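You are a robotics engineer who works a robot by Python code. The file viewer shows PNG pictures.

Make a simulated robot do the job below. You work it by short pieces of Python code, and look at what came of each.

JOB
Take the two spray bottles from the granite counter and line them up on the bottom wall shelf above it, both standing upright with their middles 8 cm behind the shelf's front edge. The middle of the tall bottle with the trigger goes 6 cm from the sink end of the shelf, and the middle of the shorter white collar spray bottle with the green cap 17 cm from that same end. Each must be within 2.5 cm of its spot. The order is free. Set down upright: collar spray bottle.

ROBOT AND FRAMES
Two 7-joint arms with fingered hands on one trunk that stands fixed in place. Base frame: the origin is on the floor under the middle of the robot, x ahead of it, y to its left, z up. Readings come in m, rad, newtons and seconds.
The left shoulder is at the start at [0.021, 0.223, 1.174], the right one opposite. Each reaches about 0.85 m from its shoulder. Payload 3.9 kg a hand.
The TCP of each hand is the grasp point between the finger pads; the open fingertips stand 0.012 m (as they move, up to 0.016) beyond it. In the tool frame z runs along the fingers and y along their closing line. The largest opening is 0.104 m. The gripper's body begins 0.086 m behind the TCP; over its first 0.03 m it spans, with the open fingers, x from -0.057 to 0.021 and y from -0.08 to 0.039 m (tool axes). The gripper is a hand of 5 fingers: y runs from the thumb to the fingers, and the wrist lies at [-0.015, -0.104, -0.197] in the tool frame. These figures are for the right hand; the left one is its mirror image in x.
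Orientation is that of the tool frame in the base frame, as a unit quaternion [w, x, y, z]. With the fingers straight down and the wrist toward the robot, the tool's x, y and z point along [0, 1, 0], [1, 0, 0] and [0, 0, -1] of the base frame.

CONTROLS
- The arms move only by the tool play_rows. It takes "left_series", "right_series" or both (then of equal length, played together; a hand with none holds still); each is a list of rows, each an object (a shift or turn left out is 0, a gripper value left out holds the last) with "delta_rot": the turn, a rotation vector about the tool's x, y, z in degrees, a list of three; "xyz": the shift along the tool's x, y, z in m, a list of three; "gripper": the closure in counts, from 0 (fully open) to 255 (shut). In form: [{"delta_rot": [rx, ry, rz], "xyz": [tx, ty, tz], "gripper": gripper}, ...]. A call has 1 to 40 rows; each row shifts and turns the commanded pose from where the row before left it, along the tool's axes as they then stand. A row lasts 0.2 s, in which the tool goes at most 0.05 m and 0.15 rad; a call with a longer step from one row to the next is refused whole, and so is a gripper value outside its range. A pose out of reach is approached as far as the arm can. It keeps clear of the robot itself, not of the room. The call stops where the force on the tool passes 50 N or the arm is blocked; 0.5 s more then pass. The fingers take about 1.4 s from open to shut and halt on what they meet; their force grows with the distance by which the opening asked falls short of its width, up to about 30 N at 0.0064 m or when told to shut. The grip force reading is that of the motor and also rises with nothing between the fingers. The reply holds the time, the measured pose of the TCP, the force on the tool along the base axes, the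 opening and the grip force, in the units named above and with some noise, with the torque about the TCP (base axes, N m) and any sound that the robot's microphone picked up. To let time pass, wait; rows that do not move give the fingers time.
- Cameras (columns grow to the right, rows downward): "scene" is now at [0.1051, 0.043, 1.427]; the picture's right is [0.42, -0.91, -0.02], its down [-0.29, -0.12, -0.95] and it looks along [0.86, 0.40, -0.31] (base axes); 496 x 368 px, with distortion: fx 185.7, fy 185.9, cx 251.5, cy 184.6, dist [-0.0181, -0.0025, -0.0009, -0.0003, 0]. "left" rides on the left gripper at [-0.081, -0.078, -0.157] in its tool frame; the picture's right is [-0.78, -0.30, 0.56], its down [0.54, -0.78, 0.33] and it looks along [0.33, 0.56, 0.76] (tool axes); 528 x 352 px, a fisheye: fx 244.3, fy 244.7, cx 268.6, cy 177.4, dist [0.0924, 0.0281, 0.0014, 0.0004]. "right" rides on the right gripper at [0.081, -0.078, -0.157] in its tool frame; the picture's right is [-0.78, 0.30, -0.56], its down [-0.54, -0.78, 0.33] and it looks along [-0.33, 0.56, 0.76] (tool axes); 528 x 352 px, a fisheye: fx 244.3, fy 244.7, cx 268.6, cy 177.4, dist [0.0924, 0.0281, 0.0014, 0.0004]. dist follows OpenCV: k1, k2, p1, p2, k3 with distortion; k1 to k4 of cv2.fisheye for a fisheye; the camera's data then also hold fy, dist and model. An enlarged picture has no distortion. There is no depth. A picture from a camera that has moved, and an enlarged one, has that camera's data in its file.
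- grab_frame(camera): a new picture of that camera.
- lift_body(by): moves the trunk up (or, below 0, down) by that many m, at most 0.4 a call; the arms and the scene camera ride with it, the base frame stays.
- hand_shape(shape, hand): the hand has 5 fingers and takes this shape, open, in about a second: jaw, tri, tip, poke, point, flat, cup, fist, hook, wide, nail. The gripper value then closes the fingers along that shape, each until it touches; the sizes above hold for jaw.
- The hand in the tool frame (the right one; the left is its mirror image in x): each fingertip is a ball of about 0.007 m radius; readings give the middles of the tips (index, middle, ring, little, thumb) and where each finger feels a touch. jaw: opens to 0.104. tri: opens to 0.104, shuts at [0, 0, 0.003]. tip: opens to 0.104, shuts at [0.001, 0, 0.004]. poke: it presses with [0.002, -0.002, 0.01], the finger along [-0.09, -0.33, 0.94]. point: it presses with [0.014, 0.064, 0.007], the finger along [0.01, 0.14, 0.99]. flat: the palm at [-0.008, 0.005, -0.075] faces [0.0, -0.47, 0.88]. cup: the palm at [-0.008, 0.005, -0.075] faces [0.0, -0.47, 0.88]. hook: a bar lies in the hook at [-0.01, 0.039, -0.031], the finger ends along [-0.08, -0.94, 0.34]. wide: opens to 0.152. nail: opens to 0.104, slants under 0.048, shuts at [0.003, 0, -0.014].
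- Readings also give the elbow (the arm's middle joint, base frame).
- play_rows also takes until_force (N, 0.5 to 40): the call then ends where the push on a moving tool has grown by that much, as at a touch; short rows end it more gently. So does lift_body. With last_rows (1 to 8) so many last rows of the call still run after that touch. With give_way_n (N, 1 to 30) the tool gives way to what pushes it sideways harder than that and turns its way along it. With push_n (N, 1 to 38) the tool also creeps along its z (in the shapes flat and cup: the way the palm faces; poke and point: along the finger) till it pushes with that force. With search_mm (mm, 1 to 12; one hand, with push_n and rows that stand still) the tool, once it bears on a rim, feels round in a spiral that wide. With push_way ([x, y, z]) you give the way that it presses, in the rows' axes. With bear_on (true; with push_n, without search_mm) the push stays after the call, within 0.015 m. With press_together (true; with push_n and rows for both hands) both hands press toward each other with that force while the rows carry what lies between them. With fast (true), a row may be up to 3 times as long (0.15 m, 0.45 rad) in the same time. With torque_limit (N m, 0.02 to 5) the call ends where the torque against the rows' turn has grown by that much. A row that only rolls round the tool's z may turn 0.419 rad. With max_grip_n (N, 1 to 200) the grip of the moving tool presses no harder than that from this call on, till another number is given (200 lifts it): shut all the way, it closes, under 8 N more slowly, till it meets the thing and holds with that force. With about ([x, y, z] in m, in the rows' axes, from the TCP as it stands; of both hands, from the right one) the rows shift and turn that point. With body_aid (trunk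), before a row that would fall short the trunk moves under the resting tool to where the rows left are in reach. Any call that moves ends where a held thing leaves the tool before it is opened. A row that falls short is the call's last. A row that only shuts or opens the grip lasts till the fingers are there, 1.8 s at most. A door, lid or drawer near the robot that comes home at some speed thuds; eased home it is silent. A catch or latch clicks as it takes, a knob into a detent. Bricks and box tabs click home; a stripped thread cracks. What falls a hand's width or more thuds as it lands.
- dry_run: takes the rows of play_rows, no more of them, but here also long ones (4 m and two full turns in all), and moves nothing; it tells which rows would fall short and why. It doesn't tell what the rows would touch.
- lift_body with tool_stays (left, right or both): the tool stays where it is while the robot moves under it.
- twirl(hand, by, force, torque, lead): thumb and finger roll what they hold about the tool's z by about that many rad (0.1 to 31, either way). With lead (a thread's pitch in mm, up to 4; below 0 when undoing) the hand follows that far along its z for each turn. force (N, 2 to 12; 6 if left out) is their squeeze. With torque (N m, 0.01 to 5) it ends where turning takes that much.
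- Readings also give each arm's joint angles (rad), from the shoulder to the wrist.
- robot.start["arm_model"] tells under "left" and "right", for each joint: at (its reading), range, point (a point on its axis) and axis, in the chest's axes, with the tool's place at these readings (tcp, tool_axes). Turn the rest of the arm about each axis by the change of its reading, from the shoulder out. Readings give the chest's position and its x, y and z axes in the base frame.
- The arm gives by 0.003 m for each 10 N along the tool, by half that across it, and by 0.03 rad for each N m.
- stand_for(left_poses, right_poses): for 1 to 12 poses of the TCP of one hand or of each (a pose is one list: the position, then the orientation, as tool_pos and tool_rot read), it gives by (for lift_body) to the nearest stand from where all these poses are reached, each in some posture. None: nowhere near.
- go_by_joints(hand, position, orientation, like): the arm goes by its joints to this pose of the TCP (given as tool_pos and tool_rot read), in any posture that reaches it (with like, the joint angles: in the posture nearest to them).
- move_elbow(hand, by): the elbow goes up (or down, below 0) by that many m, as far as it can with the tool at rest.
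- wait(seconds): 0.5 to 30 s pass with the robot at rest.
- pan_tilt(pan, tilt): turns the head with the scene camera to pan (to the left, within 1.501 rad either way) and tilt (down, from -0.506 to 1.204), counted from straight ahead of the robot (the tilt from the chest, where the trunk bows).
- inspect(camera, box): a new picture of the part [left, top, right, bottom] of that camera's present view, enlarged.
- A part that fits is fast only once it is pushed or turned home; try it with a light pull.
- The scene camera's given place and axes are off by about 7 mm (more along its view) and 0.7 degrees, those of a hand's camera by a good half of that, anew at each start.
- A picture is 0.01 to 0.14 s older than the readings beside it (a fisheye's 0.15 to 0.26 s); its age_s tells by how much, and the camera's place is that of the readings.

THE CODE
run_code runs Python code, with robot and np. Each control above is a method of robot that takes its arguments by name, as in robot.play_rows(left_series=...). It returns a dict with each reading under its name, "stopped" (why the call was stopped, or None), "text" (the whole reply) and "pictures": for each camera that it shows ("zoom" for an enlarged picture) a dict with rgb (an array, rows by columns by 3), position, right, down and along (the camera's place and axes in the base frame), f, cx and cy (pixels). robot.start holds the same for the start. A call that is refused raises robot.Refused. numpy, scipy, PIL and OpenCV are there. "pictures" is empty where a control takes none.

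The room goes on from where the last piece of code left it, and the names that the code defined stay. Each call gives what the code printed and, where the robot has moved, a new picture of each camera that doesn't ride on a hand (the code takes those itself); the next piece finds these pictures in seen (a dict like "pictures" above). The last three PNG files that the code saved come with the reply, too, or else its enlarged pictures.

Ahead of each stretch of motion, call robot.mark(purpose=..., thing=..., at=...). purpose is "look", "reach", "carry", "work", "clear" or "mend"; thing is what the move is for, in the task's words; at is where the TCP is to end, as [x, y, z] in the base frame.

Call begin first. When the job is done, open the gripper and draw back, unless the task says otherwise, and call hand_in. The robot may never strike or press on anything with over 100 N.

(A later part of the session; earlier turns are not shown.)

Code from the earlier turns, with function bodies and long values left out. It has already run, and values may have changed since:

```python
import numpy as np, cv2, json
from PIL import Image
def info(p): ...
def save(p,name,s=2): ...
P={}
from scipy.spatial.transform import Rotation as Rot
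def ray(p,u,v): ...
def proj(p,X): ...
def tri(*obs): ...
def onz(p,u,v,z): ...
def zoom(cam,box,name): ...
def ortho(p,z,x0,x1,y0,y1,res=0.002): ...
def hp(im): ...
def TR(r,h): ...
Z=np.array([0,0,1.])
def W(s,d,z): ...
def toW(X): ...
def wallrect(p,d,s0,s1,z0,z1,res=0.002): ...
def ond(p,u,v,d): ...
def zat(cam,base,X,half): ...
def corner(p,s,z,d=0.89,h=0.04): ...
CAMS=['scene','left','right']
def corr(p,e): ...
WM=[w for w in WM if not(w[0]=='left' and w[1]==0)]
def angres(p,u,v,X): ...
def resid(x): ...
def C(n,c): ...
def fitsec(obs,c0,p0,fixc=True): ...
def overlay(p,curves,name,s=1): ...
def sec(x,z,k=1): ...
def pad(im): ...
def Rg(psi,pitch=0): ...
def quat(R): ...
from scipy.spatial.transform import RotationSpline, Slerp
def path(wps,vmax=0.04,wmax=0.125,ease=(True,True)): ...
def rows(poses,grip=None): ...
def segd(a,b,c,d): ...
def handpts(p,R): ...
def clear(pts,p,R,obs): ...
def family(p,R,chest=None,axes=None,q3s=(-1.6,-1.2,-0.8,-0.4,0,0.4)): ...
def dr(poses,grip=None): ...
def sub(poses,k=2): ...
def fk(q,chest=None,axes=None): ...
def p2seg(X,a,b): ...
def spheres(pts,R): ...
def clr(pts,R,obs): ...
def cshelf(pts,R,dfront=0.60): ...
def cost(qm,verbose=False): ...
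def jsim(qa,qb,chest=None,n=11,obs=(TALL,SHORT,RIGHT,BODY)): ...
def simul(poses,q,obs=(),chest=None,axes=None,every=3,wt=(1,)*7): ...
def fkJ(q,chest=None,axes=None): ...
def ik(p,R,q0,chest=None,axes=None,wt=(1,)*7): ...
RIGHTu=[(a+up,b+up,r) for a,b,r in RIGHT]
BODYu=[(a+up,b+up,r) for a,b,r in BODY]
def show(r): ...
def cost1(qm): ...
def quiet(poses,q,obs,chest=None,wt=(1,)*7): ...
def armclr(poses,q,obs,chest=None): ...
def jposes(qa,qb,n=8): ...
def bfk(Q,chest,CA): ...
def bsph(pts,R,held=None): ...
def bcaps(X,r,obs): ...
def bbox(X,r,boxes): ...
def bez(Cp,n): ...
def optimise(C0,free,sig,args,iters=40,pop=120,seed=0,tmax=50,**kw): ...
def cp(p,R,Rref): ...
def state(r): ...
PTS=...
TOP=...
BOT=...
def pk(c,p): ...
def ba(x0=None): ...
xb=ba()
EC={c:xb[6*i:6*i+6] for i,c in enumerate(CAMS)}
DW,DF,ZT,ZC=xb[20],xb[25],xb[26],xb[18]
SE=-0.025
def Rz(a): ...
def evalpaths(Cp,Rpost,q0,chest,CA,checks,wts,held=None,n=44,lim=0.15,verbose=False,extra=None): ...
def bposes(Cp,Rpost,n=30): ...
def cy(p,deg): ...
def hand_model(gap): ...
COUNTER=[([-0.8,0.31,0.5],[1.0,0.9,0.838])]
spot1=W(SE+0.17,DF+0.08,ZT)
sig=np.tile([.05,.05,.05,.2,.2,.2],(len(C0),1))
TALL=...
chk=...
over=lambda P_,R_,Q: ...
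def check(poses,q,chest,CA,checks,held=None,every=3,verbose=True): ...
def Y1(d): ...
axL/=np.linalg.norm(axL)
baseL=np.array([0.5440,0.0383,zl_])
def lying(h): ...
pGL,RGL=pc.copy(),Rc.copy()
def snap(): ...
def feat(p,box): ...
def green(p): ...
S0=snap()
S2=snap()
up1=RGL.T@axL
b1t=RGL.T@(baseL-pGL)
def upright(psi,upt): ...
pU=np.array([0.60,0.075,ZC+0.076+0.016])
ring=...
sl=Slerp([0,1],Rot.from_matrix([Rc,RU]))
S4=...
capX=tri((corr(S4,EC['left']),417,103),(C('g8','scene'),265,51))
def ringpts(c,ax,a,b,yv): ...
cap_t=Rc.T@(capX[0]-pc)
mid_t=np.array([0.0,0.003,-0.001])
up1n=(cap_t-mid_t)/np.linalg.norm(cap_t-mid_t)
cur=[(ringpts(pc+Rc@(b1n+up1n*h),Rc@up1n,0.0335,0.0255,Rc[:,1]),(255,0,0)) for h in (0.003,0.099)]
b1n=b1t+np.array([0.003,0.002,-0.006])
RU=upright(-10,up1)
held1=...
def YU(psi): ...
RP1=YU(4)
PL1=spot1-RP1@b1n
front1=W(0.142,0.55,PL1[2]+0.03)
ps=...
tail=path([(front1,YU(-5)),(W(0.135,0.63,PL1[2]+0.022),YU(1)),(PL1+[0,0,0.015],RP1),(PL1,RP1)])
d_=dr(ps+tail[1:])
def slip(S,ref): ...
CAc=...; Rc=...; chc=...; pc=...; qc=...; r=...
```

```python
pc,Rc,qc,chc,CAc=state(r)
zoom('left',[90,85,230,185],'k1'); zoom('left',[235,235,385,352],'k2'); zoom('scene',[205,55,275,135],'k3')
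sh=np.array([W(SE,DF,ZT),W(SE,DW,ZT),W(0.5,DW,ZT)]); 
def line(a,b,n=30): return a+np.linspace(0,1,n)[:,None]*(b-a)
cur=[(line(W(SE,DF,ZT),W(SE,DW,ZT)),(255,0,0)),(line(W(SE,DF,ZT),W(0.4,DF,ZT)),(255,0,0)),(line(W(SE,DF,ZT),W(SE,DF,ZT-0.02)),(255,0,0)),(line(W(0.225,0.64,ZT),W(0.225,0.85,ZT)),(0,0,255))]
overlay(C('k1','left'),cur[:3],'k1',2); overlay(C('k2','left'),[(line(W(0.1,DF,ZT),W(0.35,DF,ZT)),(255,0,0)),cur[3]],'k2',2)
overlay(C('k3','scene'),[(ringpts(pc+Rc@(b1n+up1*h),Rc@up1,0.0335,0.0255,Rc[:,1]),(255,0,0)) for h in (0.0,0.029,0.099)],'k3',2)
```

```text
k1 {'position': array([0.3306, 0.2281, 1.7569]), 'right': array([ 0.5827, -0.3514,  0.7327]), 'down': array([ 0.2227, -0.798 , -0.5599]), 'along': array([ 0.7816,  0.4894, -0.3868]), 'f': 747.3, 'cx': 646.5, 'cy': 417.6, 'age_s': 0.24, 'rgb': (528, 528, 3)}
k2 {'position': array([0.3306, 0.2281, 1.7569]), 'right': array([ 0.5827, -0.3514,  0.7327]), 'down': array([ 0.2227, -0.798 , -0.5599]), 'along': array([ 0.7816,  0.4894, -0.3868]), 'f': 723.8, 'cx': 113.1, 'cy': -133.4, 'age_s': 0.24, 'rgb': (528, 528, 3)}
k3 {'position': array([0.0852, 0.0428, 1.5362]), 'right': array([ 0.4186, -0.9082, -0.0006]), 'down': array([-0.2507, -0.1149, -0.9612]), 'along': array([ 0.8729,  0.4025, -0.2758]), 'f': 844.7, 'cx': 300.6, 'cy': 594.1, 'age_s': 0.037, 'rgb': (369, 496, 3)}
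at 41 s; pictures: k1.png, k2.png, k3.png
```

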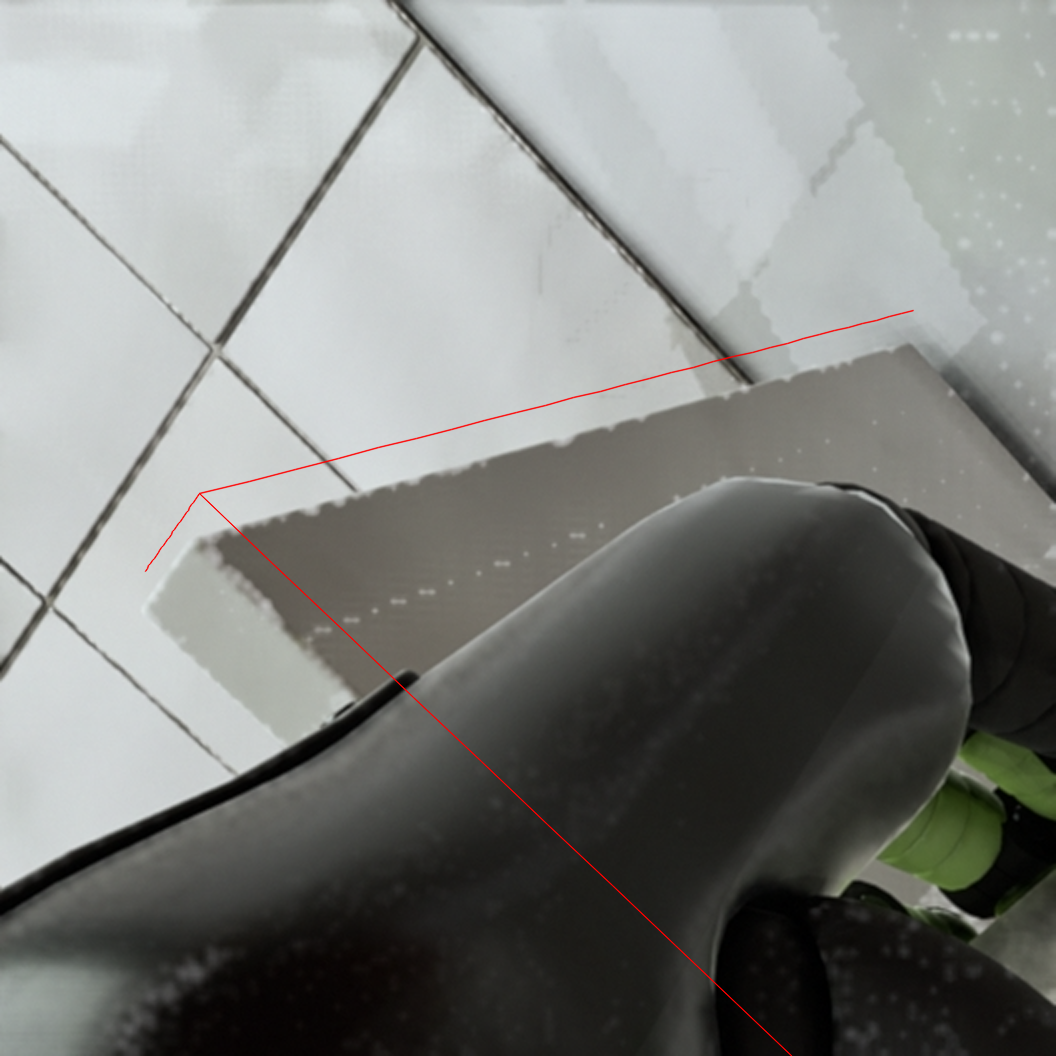

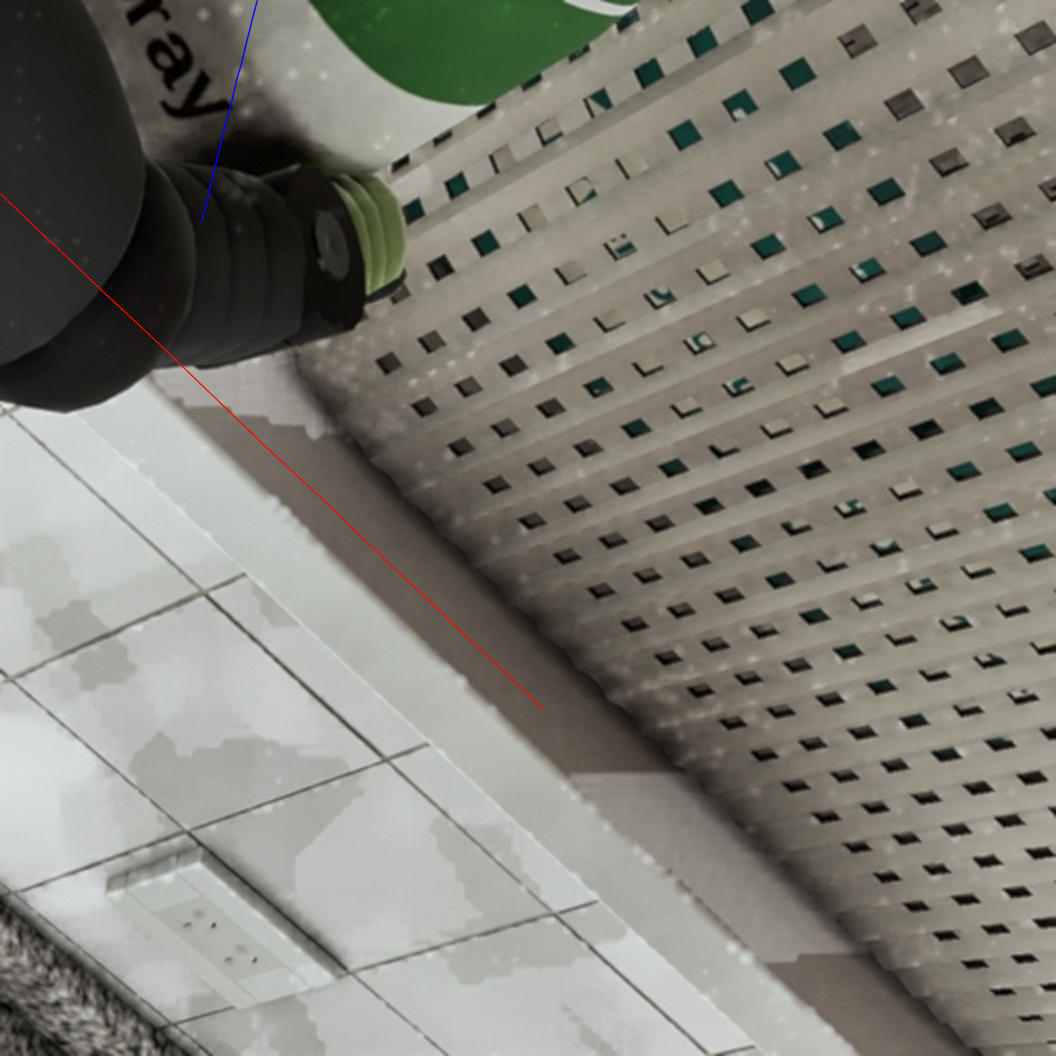

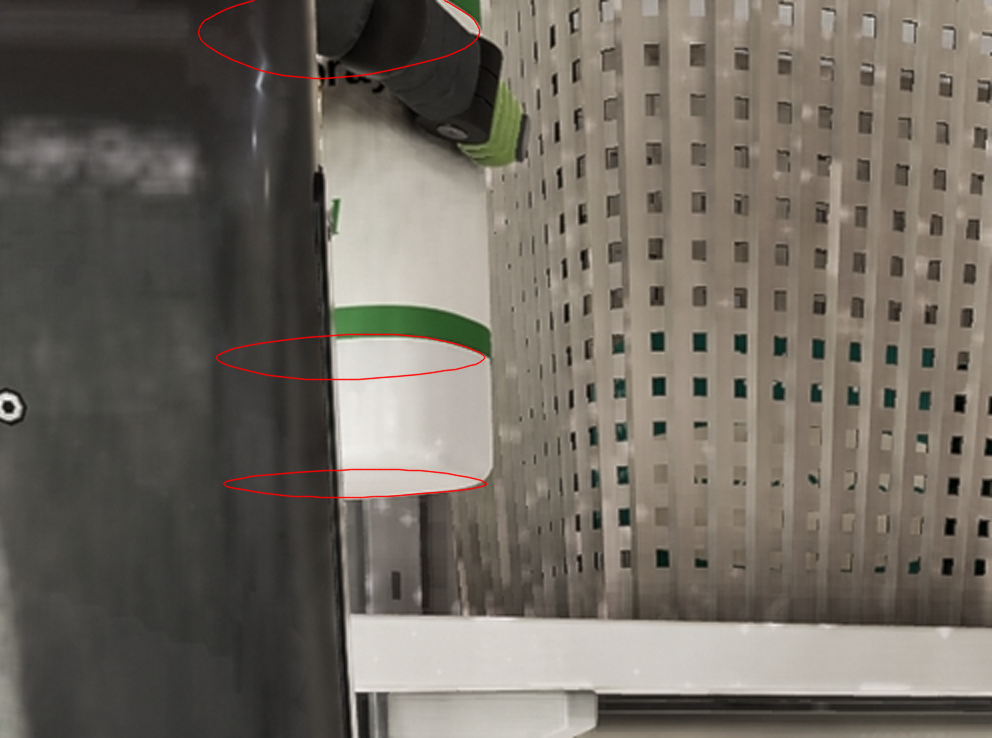

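```python
for i,j in [(-2,0),(-1,0),(-2,1),(-3,0),(-1,1),(3,1),(4,1),(3,2)]:
    s=xb[21]+xb[23]*i; z=xb[22]-xb[24]*j; p=zat('left',P['left9'],W(s,DW,z),22)
    if p is None: continue
    ss,zz,q1,q2,im=corner(corr(p,EC['left']),s,z,DW); print(i,j,round(ss-s,4),round(zz-z,4),round(q1),round(q2))
    if min(q1,q2)>18: WM.append(('left',i,j,p,*proj(corr(p,EC['left']),W(ss,DW,zz))[0]))
TOP+=[('left',P['k1'],104,274),('left',P['k1'],180,349),('left',P['k2'],75,189),('left',P['k2'],280,387.5),('left',P['k2'],427,527)]
BOT+=[('left',P['k1'],71.5,304.5),('left',P['k1'],140,370),('left',P['k2'],35,206.5),('left',P['k2'],375,522.5)]
PTS['corner_top']=[('left',P['k1'],98,269),('scene',P['se'],146,151)]; PTS['corner_bot']=[('left',P['k1'],71,304.5),('scene',P['se'],155,220)]
xs=xb.copy(); xb=ba(); EC={c:xb[6*i:6*i+6] for i,c in enumerate(CAMS)}
a=xb[19]; N=np.array([np.cos(a),np.sin(a),0]); U=np.array([np.sin(a),-np.cos(a),0]); DW,DF,ZT,ZC=xb[20],xb[25],xb[26],xb[18]
print('corners',toW(xb[31:34]),toW(xb[34:37]),'back',toW(onz(C('k1','left'),453,171.5,ZT)))
print('basket base front',toW([onz(C('k2','left'),u/2,v/2,ZT) for u,v in [(288,345),(330,425),(560,655),(965,1045)]]))
Image.fromarray(P['k1']['rgb']).save('dummy.png')
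```

```text
-2 0 0.0089 -0.0047 75 41
-1 0 -0.0063 -0.0035 4 1
-2 1 0.0092 -0.0049 85 68
-3 0 0.0098 -0.0036 77 37
-1 1 -0.0329 -0.04 3 1
3 1 0.0189 -0.0109 40 35
4 1 0.0248 -0.0126 35 66
3 2 0.02 -0.0143 37 51
[[-0.0008 -0.0019  0.0072 -0.0027  0.0013 -0.0055]
 [-0.0012  0.0052  0.0025 -0.0015  0.0013 -0.0036]
 [ 0.0027 -0.001  -0.0034  0.0064 -0.0017  0.0028]]
zc,ang,dw,s0,z0,pit,pit2,df,zt,zb [0.8388 0.7846 0.8948 0.0975 1.3484 0.1502 0.1502 0.5986 1.5586 1.5389] 44.954557348434896 cost 49.577541794205764 341
sd [0.0018 0.0017 0.0016 0.0014 0.0009 0.0003 0.0003 0.0013 0.0008 0.0008]
cap [0.596  0.0869 1.0371] [0.0013 0.0009 0.0011]
corner_top [0.4059 0.4416 1.5584] [0.0012 0.0016 0.0012]
corner_bot [0.4058 0.4421 1.5392] [0.0012 0.0016 0.0012]
('left', np.float64(0.33), np.float64(0.23), np.float64(1.76)) [-0.0006 -0.0007  0.0004  0.0031 -0.0022 -0.0006]
('left', np.float64(0.37), np.float64(0.03), np.float64(1.05)) [ 0.0009  0.0008 -0.0009 -0.0028  0.0046  0.0007]
('left', np.float64(0.4), np.float64(0.14), np.float64(1.54)) [-0.0003  0.0001  0.0006 -0.0004 -0.0023 -0.0003]
('right', np.float64(0.39), np.float64(-0.03), np.float64(1.54)) [ 0.0002 -0.0001 -0.0002  0.0003 -0.0001  0.0001]
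('scene', np.float64(0.08), np.float64(0.04), np.float64(1.53)) [ 0.      0.0001  0.0003  0.0002 -0.0001  0.0001]
('scene', np.float64(0.11), np.float64(0.04), np.float64(1.43)) [-0.     -0.0001 -0.0002 -0.0003  0.0001 -0.0002]
corners [-0.0257  0.5992  1.5584] [-0.0261  0.5995  1.5392] back [-0.0231  0.8815  1.5586]
basket base front [[0.2531 0.6354 1.5586]
 [0.2695 0.6259 1.5586]
 [0.3534 0.6243 1.5586]
 [0.5255 0.6251 1.5586]]
at 41 s; pictures: dummy.png
```

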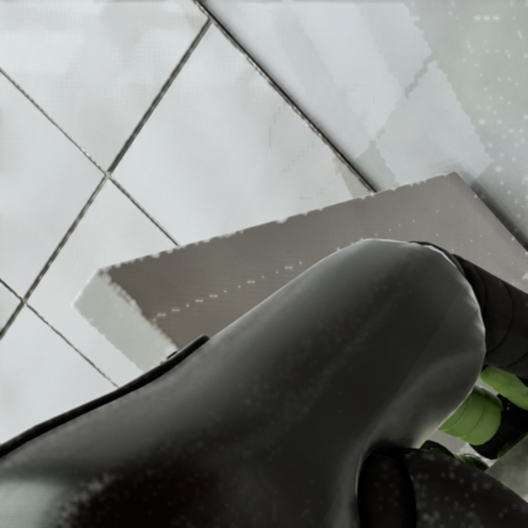

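```python
SE=-0.0258
BOARD=[([SE,DF,1.535],[1.3,0.9,ZT]),([0.2,0.65,1.48],[1.3,0.9,1.55])]
BASK=[([0.222,0.615,1.55],[1.3,0.9,1.70]),([0.208,0.605,1.70],[1.3,0.9,1.82]),([-0.05,0.57,1.905],[1.3,0.9,2.0]),([-2,0.88,0],[2,1.2,3])]
chk=[('c',TALL,0.03),('c',RIGHTu,0.06),('c',BODYu,0.04),('b',BOARD,0.02),('b',BASK,0.02),('b',COUNTER,0.0)]
b1n=b1n+np.array([0,-0.0015,0]); spot1=W(SE+0.17,DF+0.08,ZT); RP1=YU(0); PL1=spot1-RP1@b1n; print(toW(PL1))
ps=path([(pc,Rc),(W(0.142,0.62,PL1[2]+0.026),YU(-2)),(PL1+[0,0,0.013],RP1)],vmax=0.025)
check(ps,qc,chc,CAc,chk,held1); d_=dr(ps+[(PL1,RP1)]); print(d_)
if 'every row' in d_:
    robot.mark(purpose='carry',thing='collar spray bottle',at=[float(v) for v in PL1])
    r=robot.play_rows(left_series=rows(ps)); show(r)
    pc,Rc,qc,chc,CAc=state(r); print('base at',toW(pc+Rc@b1n),'spot',toW(spot1))
    if r['stopped'] is None:
        dn=[(pc,Rc)]+[(np.r_[pc[:2]+(PL1[:2]-pc[:2])*min(1,k/2),pc[2]-0.003*k],Rc) for k in range(1,8)]
        r=robot.play_rows(left_series=rows(dn),until_force=4.0); show(r); print(r.get('left_touch'))
        pc,Rc,qc,chc,CAc=state(r); print('base at',toW(pc+Rc@b1n))
    P['left10']=robot.grab_frame(camera='left')['pictures']['left']; save(P['left10'],'left10.png'); zoom('scene',[150,50,260,140],'k4')
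```

```text
[0.151  0.6831 1.6363]
0 W [0.138 0.552 1.666] [ 1.78  0.06 -0.11  1.59  2.65  1.87 -1.63] elb [0.33 0.24 1.37] e 0.000 [0.213 0.168 0.175 0.034 0.063 0.469]
3 W [0.14  0.597 1.664] [ 1.76  0.1  -0.1   1.49  2.66  1.76 -1.6 ] elb [0.33 0.25 1.36] e 0.000 [0.207 0.176 0.206 0.028 0.044 0.463]
6 W [0.147 0.661 1.655] [ 1.74  0.15 -0.08  1.33  2.67  1.58 -1.54] elb [0.33 0.27 1.35] e 0.000 [0.201 0.199 0.243 0.019 0.03  0.457]
8 W [0.151 0.683 1.649] [ 1.73  0.16 -0.07  1.27  2.67  1.52 -1.51] elb [0.33 0.27 1.35] e 0.000 [0.199 0.209 0.246 0.013 0.026 0.454]
n 8 min [0.199 0.168 0.175 0.013 0.026 0.454] err 0.000 dq 0.06 qend [ 1.73  0.16 -0.07  1.27  2.67  1.52 -1.51]
every row is in reach
stopped None t 43.8 pos [0.5901, 0.3783, 1.6483] W [0.1492 0.6849 1.6483] F [0.0, 0.1, -4.6] T [-0.01, -0.03, 0.0] gap 0.06 gf 30.0
 yaw 0.1 pitch 4.1 roll 0.1 q [1.735, 0.148, -0.054, 1.272, 2.649, 1.522, -1.525] elb [0.3299, 0.2682, 1.3535] chest [-0.0265, 0.0006, 1.28]
base at [0.1426 0.6804 1.5706] spot [0.1442 0.6786 1.5586]
stopped stopped in row 6 (left hand): the force on the tool changed by as much as was asked; the commanded pose now lies on the row's line, as far along as the tool got t 45.5 pos [0.587, 0.3738, 1.6383] W [0.1502 0.6795 1.6383] F [-0.1, 0.8, -2.7] T [0.02, -0.03, 0.03] gap 0.06 gf 30.0
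 yaw 0.1 pitch 4.3 roll 0.2 q [1.705, 0.157, -0.072, 1.318, 2.662, 1.543, -1.518] elb [0.3258, 0.273, 1.3408] chest [-0.0279, -0.0002, 1.2775]
[[-0.0065, 0.0375, -0.0133], [0.0111, 0.0363, 0.0031], [0.028, 0.0358, 0.0011], None, [0.0006, -0.0294, 0.0027]]
base at [0.1433 0.6751 1.5607]
k4 {'position': array([0.0855, 0.0433, 1.5345]), 'right': array([ 0.4186, -0.9082, -0.0004]), 'down': array([-0.2509, -0.1152, -0.9611]), 'along': array([ 0.8728,  0.4025, -0.2761]), 'f': 745.9, 'cx': 437.5, 'cy': 547.8, 'age_s': 0.043, 'rgb': (369, 496, 3)}
at 45 s; pictures: scene, left10.png, k4.png
```

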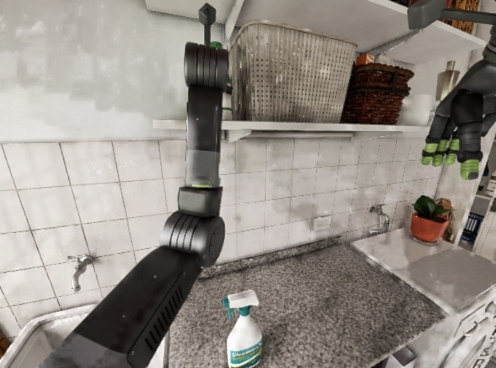

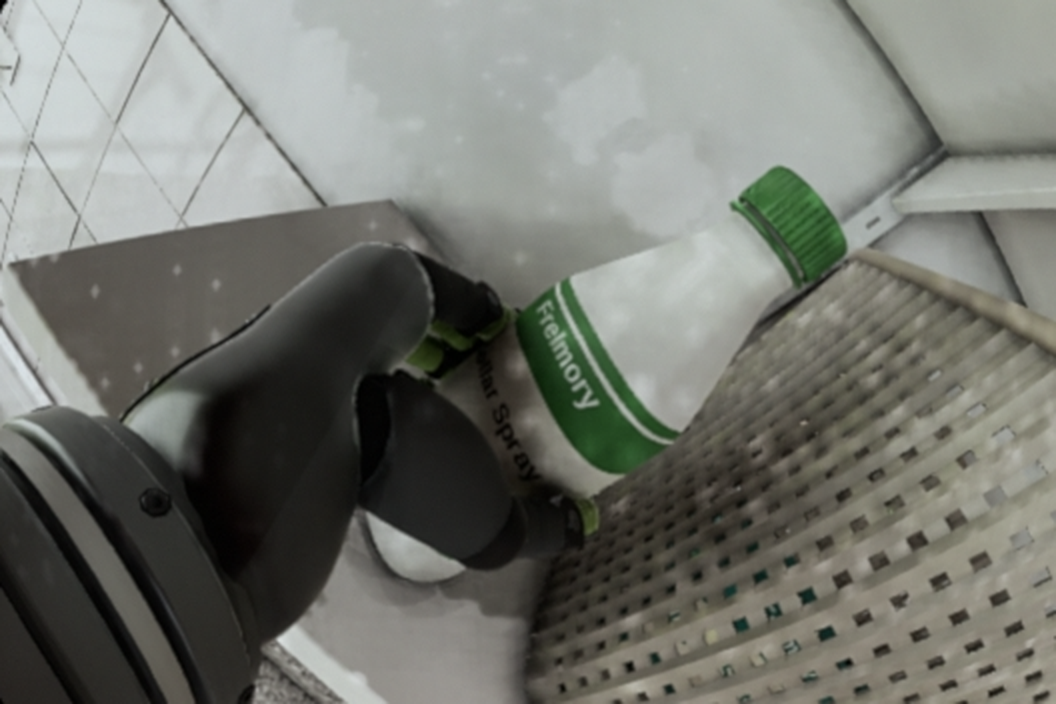

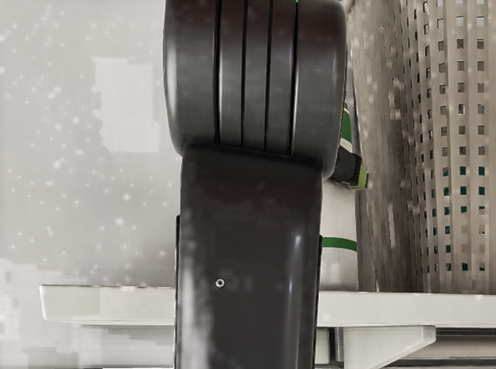

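```python
pc,Rc,qc,chc,CAc=state(r)
r=robot.play_rows(left_series=rows([(pc,Rc),(pc-[0,0,0.001],Rc)])+[{},{}]); show(r); print(r.get('left_mean force'))
if r['left_mean force'][2]>-2.0:
    robot.mark(purpose='clear',thing='collar spray bottle',at=[float(v) for v in pc])
    r=robot.play_rows(left_series=[{'gripper':35}]); show(r); print(r['left_fingertips'],r.get('left_touch'))
P['left11']=robot.grab_frame(camera='left')['pictures']['left']; save(P['left11'],'left11.png')
```

```text
stopped None t 46.3 pos [0.5872, 0.3736, 1.6386] W [0.1505 0.6795 1.6386] F [-0.2, -0.5, -1.4] T [0.08, -0.02, -0.01] gap 0.0603 gf 30.1
 yaw 0.1 pitch 4.1 roll 0.2 q [1.705, 0.157, -0.07, 1.316, 2.662, 1.539, -1.517] elb [0.3263, 0.2721, 1.3387] chest [-0.0282, -0.0005, 1.2775]
[-0.19, -0.16, -2.58]
at 46 s; pictures: scene, left11.png
```

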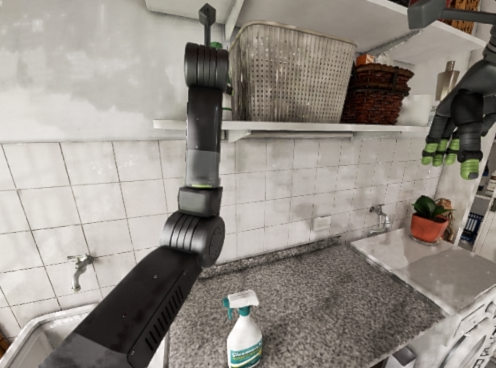

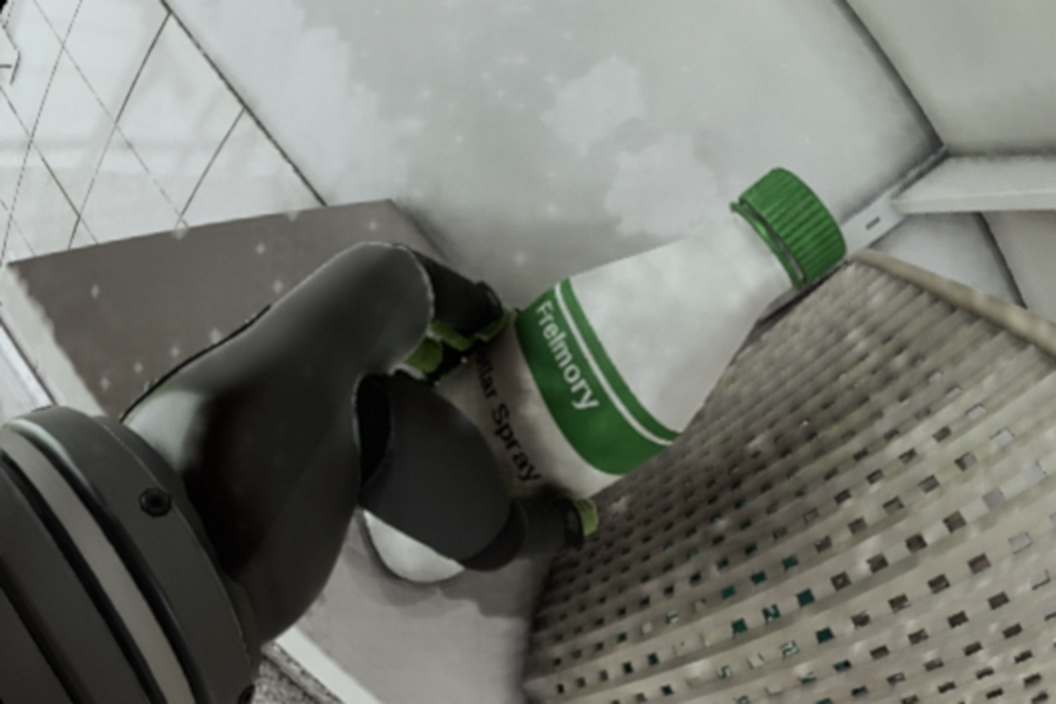

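```python
pc,Rc,qc,chc,CAc=state(r)
robot.mark(purpose='carry',thing='collar spray bottle',at=[float(v) for v in pc-[0,0,0.002]])
r=robot.play_rows(left_series=rows([(pc,Rc),(pc-[0,0,0.002],Rc)])+[{},{}]); show(r); print(r.get('left_mean force'))
if r['left_mean force'][2]>-1.5:
    robot.mark(purpose='clear',thing='collar spray bottle',at=[float(v) for v in pc-[0,0,0.002]])
    r=robot.play_rows(left_series=[{'gripper':35}]); show(r); print(r['left_fingertips'],r.get('left_touch'))
P['left11']=robot.grab_frame(camera='left')['pictures']['left']; save(P['left11'],'left11.png')
```

```text
stopped None t 47.0 pos [0.5874, 0.3738, 1.6367] W [0.1505 0.6798 1.6367] F [-0.1, -0.7, 1.4] T [0.17, 0.03, -0.03] gap 0.0603 gf 30.0
 yaw 0.2 pitch 4.1 roll 0.3 q [1.702, 0.157, -0.07, 1.316, 2.662, 1.536, -1.517] elb [0.3286, 0.2738, 1.3411] chest [-0.0285, -0.0002, 1.279]
[-0.27, -0.32, 1.02]
stopped None t 50.2 pos [0.5889, 0.3747, 1.6408] W [0.1509 0.6815 1.6408] F [-0.6, 0.3, -0.2] T [0.03, 0.01, 0.01] gap 0.0904 gf 0.2
 yaw 0.2 pitch 4.3 roll 0.0 q [1.717, 0.155, -0.068, 1.297, 2.658, 1.534, -1.513] elb [0.3285, 0.2723, 1.3422] chest [-0.0281, -0.0001, 1.279]
[[-0.0054, 0.0483, 0.0061], [0.0109, 0.0521, 0.0037], [0.028, 0.0534, 0.0], [0.0435, 0.0521, -0.0167], [-0.0003, -0.0535, 0.0026]] None
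at 50 s; pictures: scene, left11.png
```

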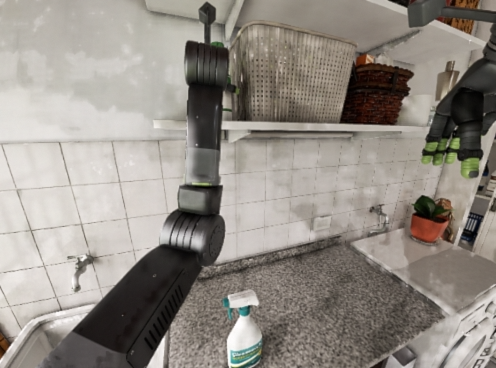

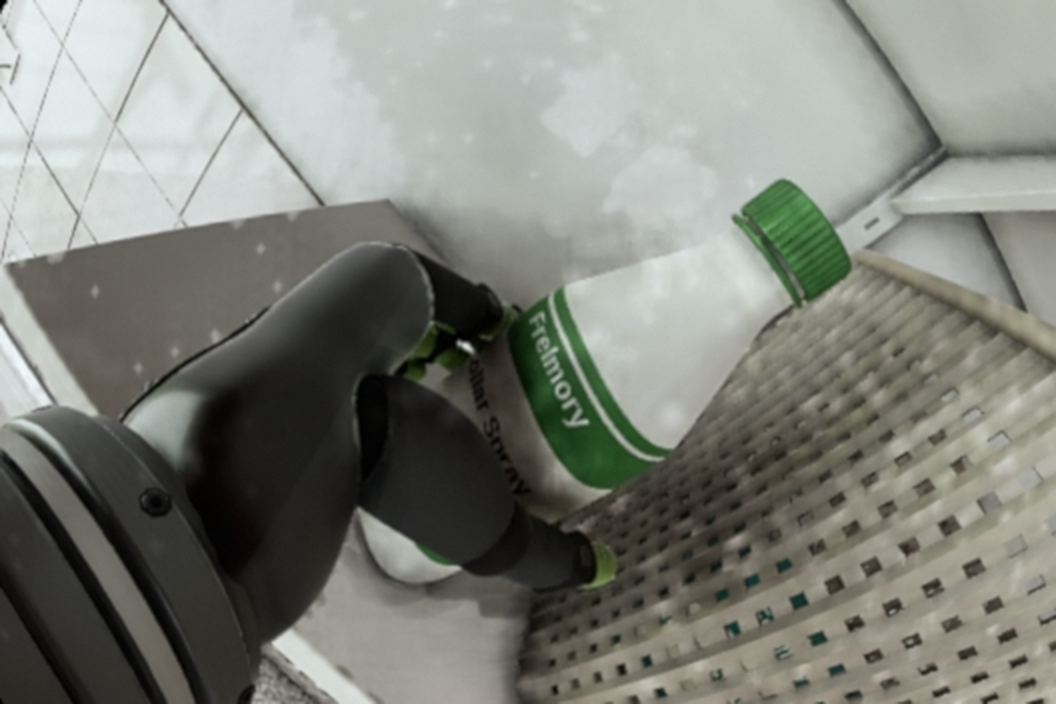

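```python
pc,Rc,qc,chc,CAc=state(r)
print('tall check',tri((C('ts','scene'),251,21),(C('tl','left'),189,124),(C('tr','right'),133,136)),tri((C('ts','scene'),164,41),(C('tl','left'),122,352)))
tb=fitsec([(C('ts','scene'),[(171,247),(190,251),(215,249),(245,240),(275,225),(291,208)]),
 (C('tl','left'),[(351,120),(364,155),(367,200),(359,250),(343,305),(318,350),(285,378)]),
 (C('tr','right'),[(55,366),(100,374),(170,373),(250,360),(320,338),(380,313)]),
 (C('left3','left'),[(92,41),(100,54),(115,72),(135,89),(155,104),(169,112)]),(C('left4','left'),[(35,0),(55,20),(80,39),(106,55)])],[0.4505,0.2295],[0.052,0.03,2.5,-0.78,0.93],True)
o1=overlay(C('left3','left'),[(sec(tb,z),(255,0,0)) for z in (ZC+0.006,tb[6])],None,2); o2=overlay(C('left4','left'),[(sec(tb,z),(255,0,0)) for z in (ZC+0.006,tb[6])],None,2)
Image.fromarray(np.hstack([o1[:400,:500],o2[:400,:500]])).save('o10.png')
SHS=[(spot1+[0,0,0.02],spot1+[0,0,0.18],0.034)]
HL=hand_model(0.092)
Rg2=Rg(-44,4); cT=np.array([tb[0],tb[1],ZC]); G2=cT+[0,0,0.086]+Rg(-44)[:,2]*0.006; pre2=G2-Rg(-44)[:,2]*0.095+[0,0,0.012]
back1=pc-Rg(0)[:,2]*0.065+[0,0,0.006]; q1_,e=ik(back1,Rc,qc,chc,CAc.T)
SINK=[([-0.5,0.70,0.95],[-0.25,0.9,1.13]),([-0.9,0.28,0.5],[1.0,0.9,0.842])]
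C0=np.array([cy(back1,0),cy(back1+[-0.08,0,0.01],-3),cy(W(-0.05,0.48,1.6),-15),cy(W(-0.05,0.55,1.35),-30),cy(W(-0.05,0.58,1.15),-40),cy(W(-0.02,0.5,1.0),-44),cy(pre2+W(-0.03,0,0.02),-44),cy(pre2,-44)])
free=np.zeros(C0.shape,bool); free[1:-1,[0,1,2,5]]=True
chkC=[('c',TALL,lambda t:0.05 if t<0.85 else 0.03),('c',SHS,lambda t:min(0.05,0.02+0.3*t)),('c',RIGHTu,0.06),('c',BODYu,0.04),('b',BOARD,lambda t:min(0.045,0.02+0.2*t)),('b',BASK,0.04),('b',SINK,0.025)]
argsC=(Rg(0,4),q1_,chc,CAc,chkC,[(1,)*7])
CC=optimise(C0,free,sig*0.8,argsC,iters=120,lim=0.08,tmax=40,extra=lambda P_,R_,Q:20*np.maximum(0,0.45-Q[...,5]).max(0)); print(evalpaths(CC[None],*argsC,verbose=True,lim=0.08))
```

```text
tall check (array([0.4652, 0.2132, 1.1068]), [0.0019, 0.0013, 0.0009]) (array([0.4182, 0.2589, 1.1106]), [0.0007, 0.0007])
[ 0.4505  0.2298  0.0579  0.0322  2.2775 -0.7385  0.9381] -42.313795105633126 16.43712049322455
iters 86 cost 146.81008980670964
3 W [-0.035  0.639  1.659] yaw 21 [1.76, 0.35, -0.11, 1.58, 2.48, 1.8, -1.69] elb [0.31 0.33 1.36] [0.218 0.094 0.261 0.236 0.065 0.17  0.348]
6 W [-0.172  0.604  1.669] yaw 32 [1.85, 0.53, -0.09, 1.69, 2.43, 1.87, -1.88] elb [0.28 0.39 1.38] [0.265 0.228 0.337 0.237 0.12  0.197 0.319]
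9 W [-0.297  0.553  1.672] yaw 37 [2.01, 0.69, -0.05, 1.75, 2.47, 1.91, -2.12] elb [0.23 0.43 1.4 ] [0.326 0.302 0.419 0.247 0.157 0.286 0.315]
12 W [-0.401  0.506  1.657] yaw 38 [2.19, 0.83, -0.0, 1.75, 2.55, 1.92, -2.33] elb [0.18 0.46 1.42] [0.38  0.346 0.482 0.27  0.193 0.353 0.326]
15 W [-0.475  0.479  1.618] yaw 38 [2.29, 0.95, 0.08, 1.77, 2.64, 1.93, -2.49] elb [0.14 0.49 1.42] [0.409 0.389 0.526 0.298 0.233 0.374 0.325]
18 W [-0.516  0.476  1.557] yaw 38 [2.17, 1.05, 0.3, 1.85, 2.74, 1.92, -2.6] elb [0.13 0.51 1.38] [0.404 0.416 0.56  0.324 0.262 0.368 0.296]
21 W [-0.526  0.495  1.488] yaw 39 [1.91, 1.01, 0.69, 1.98, 2.77, 1.84, -2.74] elb [0.16 0.51 1.35] [0.362 0.404 0.561 0.326 0.255 0.349 0.256]
24 W [-0.514  0.531  1.43 ] yaw 41 [1.74, 0.84, 0.99, 2.09, 2.78, 1.67, -2.86] elb [0.21 0.48 1.32] [0.302 0.366 0.533 0.317 0.228 0.332 0.235]
27 W [-0.484  0.574  1.405] yaw 44 [1.63, 0.65, 1.12, 2.14, 2.77, 1.46, -2.85] elb [0.26 0.43 1.3 ] [0.238 0.335 0.499 0.307 0.215 0.293 0.239]
30 W [-0.442  0.619  1.428] yaw 45 [1.59, 0.49, 1.05, 2.1, 2.65, 1.28, -2.71] elb [0.29 0.39 1.29] [0.196 0.313 0.461 0.298 0.208 0.249 0.251]
33 W [-0.386  0.66   1.49 ] yaw 41 [1.67, 0.4, 0.87, 1.95, 2.47, 1.23, -2.56] elb [0.3  0.36 1.32] [0.199 0.285 0.423 0.287 0.17  0.204 0.299]
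36 W [-0.307  0.689  1.547] yaw 29 [1.79, 0.32, 0.76, 1.82, 2.42, 1.32, -2.51] elb [0.31 0.34 1.36] [0.223 0.26  0.38  0.274 0.134 0.162 0.343]
39 W [-0.189  0.676  1.498] yaw 6 [1.73, 0.15, 0.89, 2.0, 2.63, 1.61, -2.68] elb [0.33 0.29 1.34] [0.192 0.253 0.34  0.251 0.109 0.155 0.31 ]
42 W [-0.01   0.561  1.16 ] yaw -30 [1.23, -0.32, 1.84, 2.39, 3.58, 1.98, -3.21] elb [0.31 0.14 1.17] [0.096 0.389 0.327 0.15  0.317 0.282 0.194]
43 W [0.067 0.48  0.937] yaw -44 [0.88, -0.47, 2.09, 1.92, 3.86, 1.91, -3.67] elb [0.22 0.06 1.09] [0.066 0.59  0.383 0.048 0.528 0.381 0.054]
[146.8101]
at 50 s; pictures: o10.png
```

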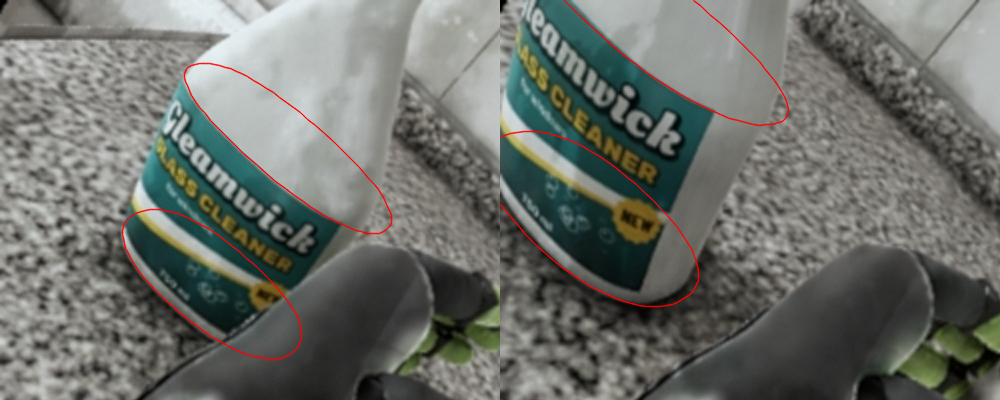

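```python
cT=np.array([0.4500,0.2293,ZC]); G2=cT+[0,0,0.086]+Rg(-44)[:,2]*0.006; pre2=G2-Rg(-44)[:,2]*0.095+[0,0,0.012]; print(toW(G2),toW(pre2),toW(back1))
def Yh(psi): return Rg(psi,4)
opts={'a':[(W(0.09,0.55,1.64),-2),(W(0.16,0.50,1.5),-10),(W(0.2,0.52,1.33),-16),(W(0.1,0.52,1.18),-28),(W(0.03,0.5,1.02),-42)],
      'b':[(W(0.08,0.55,1.64),-2),(W(0.10,0.52,1.5),-8),(W(0.12,0.6,1.33),-14),(W(0.05,0.58,1.15),-26),(W(0.02,0.51,1.0),-42)],
      'c':[(W(0.08,0.55,1.64),-2),(W(0.14,0.51,1.5),-10),(W(0.17,0.58,1.3),-24),(W(0.08,0.55,1.15),-38),(W(0.03,0.5,1.02),-44)]}
PC={}
for nm,w in opts.items():
    ps=path([(pc,Rc),(back1,Rc)]+[(p,Yh(y)) for p,y in w]+[(pre2,Rg2)]); PC[nm]=ps; print(nm,dr(ps+[(G2,Rg2)])); check(ps+[(G2,Rg2)],qc,chc,CAc,chkC,every=3)
```

```text
[0.1617 0.4806 0.9248] [0.0667 0.4788 0.9368] [0.105  0.6355 1.6468]
a left hand would fall short: row 16, 17, 18, 19, 20, 21, 22, 23, 24, 25 (row 16: joint 5 at its end (1 is at the shoulder); short by 0.013 m and 0.017 rad; another posture of the arm reaches the last pose; with body_aid the robot looks for a place from which the rows are in reach)
0 W [0.151 0.682 1.641] [ 1.71  0.16 -0.07  1.29  2.66  1.53 -1.51] elb [0.33 0.27 1.34] e 0.000 [0.191 0.016 0.208 0.244 0.024 0.017 0.393]
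3 W [0.096 0.622 1.646] [ 1.71  0.18 -0.05  1.56  2.67  1.76 -1.65] elb [0.33 0.28 1.34] e 0.000 [0.192 0.053 0.215 0.222 0.029 0.073 0.387]
6 W [0.115 0.528 1.612] [ 1.64  0.05 -0.1   1.86  2.59  1.99 -1.71] elb [0.34 0.24 1.32] e 0.000 [0.169 0.077 0.18  0.139 0.015 0.139 0.416]
9 W [0.159 0.5   1.506] [ 1.31 -0.05 -0.15  2.15  2.54  1.96 -1.68] elb [0.33 0.2  1.21] e 0.000 [0.082 0.093 0.188 0.11  0.036 0.108 0.311]
12 W [0.191 0.514 1.392] [ 0.89 -0.03 -0.17  2.29  2.6   1.72 -1.53] elb [0.28 0.21 1.09] e 0.000 [0.069 0.159 0.233 0.152 0.103 0.151 0.187]
15 W [0.18  0.521 1.278] [ 0.45  0.07 -0.1   2.41  2.78  1.39 -1.41] elb [0.17 0.24 0.99] e 0.000 [0.114 0.258 0.302 0.11  0.193 0.257 0.092]
18 W [0.104 0.52  1.186] [ 0.46  1.41 -0.85  2.49  2.77  1.21  0.05] elb [0.05 0.54 1.23] e 0.001 [0.062 0.349 0.402 0.178 0.296 0.29  0.235]
21 W [0.046 0.505 1.083] [ 0.18  1.58 -1.08  2.32  2.11  1.05  0.65] elb [0.02 0.55 1.27] e 0.000 [0.038 0.459 0.503 0.209 0.396 0.305 0.18 ]
24 W [0.045 0.49  0.97 ] [ 0.11  1.34 -1.17  1.99  1.76  1.01  0.84] elb [0.03 0.54 1.19] e 0.000 [0.059 0.57  0.586 0.218 0.462 0.317 0.067]
27 W [0.162 0.481 0.925] [ 0.26  0.96 -1.15  1.78  1.86  0.87  0.6 ] elb [0.07 0.48 1.09] e 0.000 [-0.007  0.59   0.565  0.187  0.502  0.326  0.022]
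n 27 min [-0.007  0.016  0.174  0.11   0.015  0.017  0.022] err 0.011 dq 1.10 qend [ 0.26  0.96 -1.15  1.78  1.86  0.87  0.6 ]
b left hand would fall short: row 14, 15, 16, 17, 18, 19, 20, 21, 22, 23, 24, 25, 26, 27 (row 14: joint 5 at its end (1 is at the shoulder); short by 0.016 m and 0.017 rad; another posture of the arm reaches the last pose; with body_aid the robot looks for a place from which the rows are in reach)
0 W [0.151 0.682 1.641] [ 1.71  0.16 -0.07  1.29  2.66  1.53 -1.51] elb [0.33 0.27 1.34] e 0.000 [0.191 0.016 0.208 0.244 0.024 0.017 0.393]
3 W [0.096 0.623 1.647] [ 1.71  0.18 -0.05  1.56  2.67  1.76 -1.65] elb [0.33 0.28 1.34] e 0.000 [0.192 0.053 0.215 0.223 0.029 0.073 0.387]
6 W [0.09  0.534 1.604] [ 1.62  0.05 -0.03  1.92  2.56  1.99 -1.8 ] elb [0.34 0.24 1.32] e 0.000 [0.164 0.089 0.206 0.142 0.009 0.146 0.413]
9 W [0.1   0.521 1.488] [ 1.27 -0.03  0.02  2.28  2.57  1.96 -1.85] elb [0.33 0.21 1.2 ] e 0.000 [0.07  0.105 0.246 0.127 0.029 0.16  0.299]
12 W [0.119 0.576 1.386] [ 0.87 -0.02  0.16  2.32  2.78  1.62 -1.76] elb [0.27 0.22 1.08] e 0.000 [0.069 0.148 0.309 0.166 0.123 0.182 0.182]
15 W [0.104 0.603 1.276] [ 0.68 -0.38  0.46  2.34  2.84  1.26 -2.09] elb [0.22 0.11 1.05] e 0.033 [0.117 0.245 0.362 0.06  0.197 0.22  0.155]
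18 W [0.056 0.585 1.17 ] [ 2.1   1.62 -2.55  2.34  2.68  1.02  0.27] elb [0.01 0.55 1.26] e 0.000 [0.064 0.365 0.473 0.239 0.292 0.226 0.235]
21 W [0.024 0.54  1.066] [ 1.66  1.62 -2.55  2.2   2.05  0.98  0.76] elb [0.01 0.55 1.26] e 0.000 [0.046 0.474 0.541 0.242 0.401 0.271 0.163]
24 W [0.04  0.494 0.964] [ 1.25  1.22 -2.53  1.96  1.91  1.35  0.97] elb [0.12 0.53 1.23] e 0.000 [0.061 0.506 0.594 0.223 0.369 0.313 0.061]
27 W [0.162 0.481 0.925] [ 1.14  0.85 -2.37  1.78  2.19  1.4   0.88] elb [0.21 0.46 1.17] e 0.000 [-0.007  0.462  0.565  0.187  0.352  0.326  0.022]
n 27 min [-0.007  0.016  0.206  0.06   0.009  0.017  0.022] err 0.033 dq 2.07 qend [ 1.14  0.85 -2.37  1.78  2.19  1.4   0.88]
c left hand would fall short: row 14, 15, 16, 17, 18, 19, 20, 21, 22, 23, 24, 25, 26, 27 (row 14: the arm would meet the robot's body; short by 0.027 m and 0.035 rad; another posture of the arm reaches the last pose; with body_aid the robot looks for a place from which the rows are in reach)
0 W [0.151 0.682 1.641] [ 1.71  0.16 -0.07  1.29  2.66  1.53 -1.51] elb [0.33 0.27 1.34] e 0.000 [0.191 0.016 0.208 0.244 0.024 0.017 0.393]
3 W [0.095 0.622 1.646] [ 1.71  0.18 -0.05  1.56  2.67  1.76 -1.65] elb [0.33 0.28 1.34] e 0.000 [0.192 0.054 0.216 0.223 0.029 0.073 0.387]
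6 W [0.103 0.53  1.61 ] [ 1.64  0.05 -0.07  1.89  2.57  1.99 -1.76] elb [0.34 0.24 1.32] e 0.000 [0.168 0.083 0.192 0.14  0.012 0.143 0.416]
9 W [0.14 0.51 1.5 ] [ 1.29 -0.04 -0.08  2.2   2.57  1.95 -1.74] elb [0.33 0.21 1.21] e 0.000 [0.077 0.09  0.209 0.119 0.028 0.121 0.305]
12 W [0.163 0.549 1.389] [ 0.88 -0.02  0.05  2.3   2.81  1.64 -1.67] elb [0.27 0.22 1.09] e 0.000 [0.069 0.144 0.279 0.166 0.095 0.159 0.183]
15 W [0.163 0.582 1.277] [ 0.64 -0.38  0.31  2.29  2.84  1.26 -2.01] elb [0.21 0.11 1.04] e 0.043 [0.118 0.24  0.326 0.051 0.178 0.243 0.151]
18 W [0.096 0.562 1.18 ] [ 2.09  1.58 -2.5   2.32  2.66  0.83  0.3 ] elb [0.03 0.55 1.27] e 0.000 [0.058 0.347 0.434 0.246 0.281 0.249 0.239]
21 W [0.047 0.517 1.081] [ 1.72  1.64 -2.55  2.24  2.01  0.86  0.74] elb [0.   0.55 1.26] e 0.000 [0.037 0.457 0.511 0.237 0.389 0.291 0.178]
24 W [0.044 0.489 0.971] [ 1.27  1.23 -2.53  1.99  1.91  1.34  0.95] elb [0.12 0.53 1.23] e 0.000 [0.061 0.506 0.585 0.218 0.368 0.318 0.067]
27 W [0.162 0.481 0.925] [ 1.14  0.85 -2.37  1.78  2.19  1.4   0.88] elb [0.21 0.46 1.17] e 0.000 [-0.007  0.462  0.565  0.187  0.352  0.326  0.022]
n 27 min [-0.007  0.016  0.188  0.051  0.012  0.017  0.022] err 0.070 dq 2.49 qend [ 1.14  0.85 -2.37  1.78  2.19  1.4   0.88]
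at 50 s; pictures: scene
```

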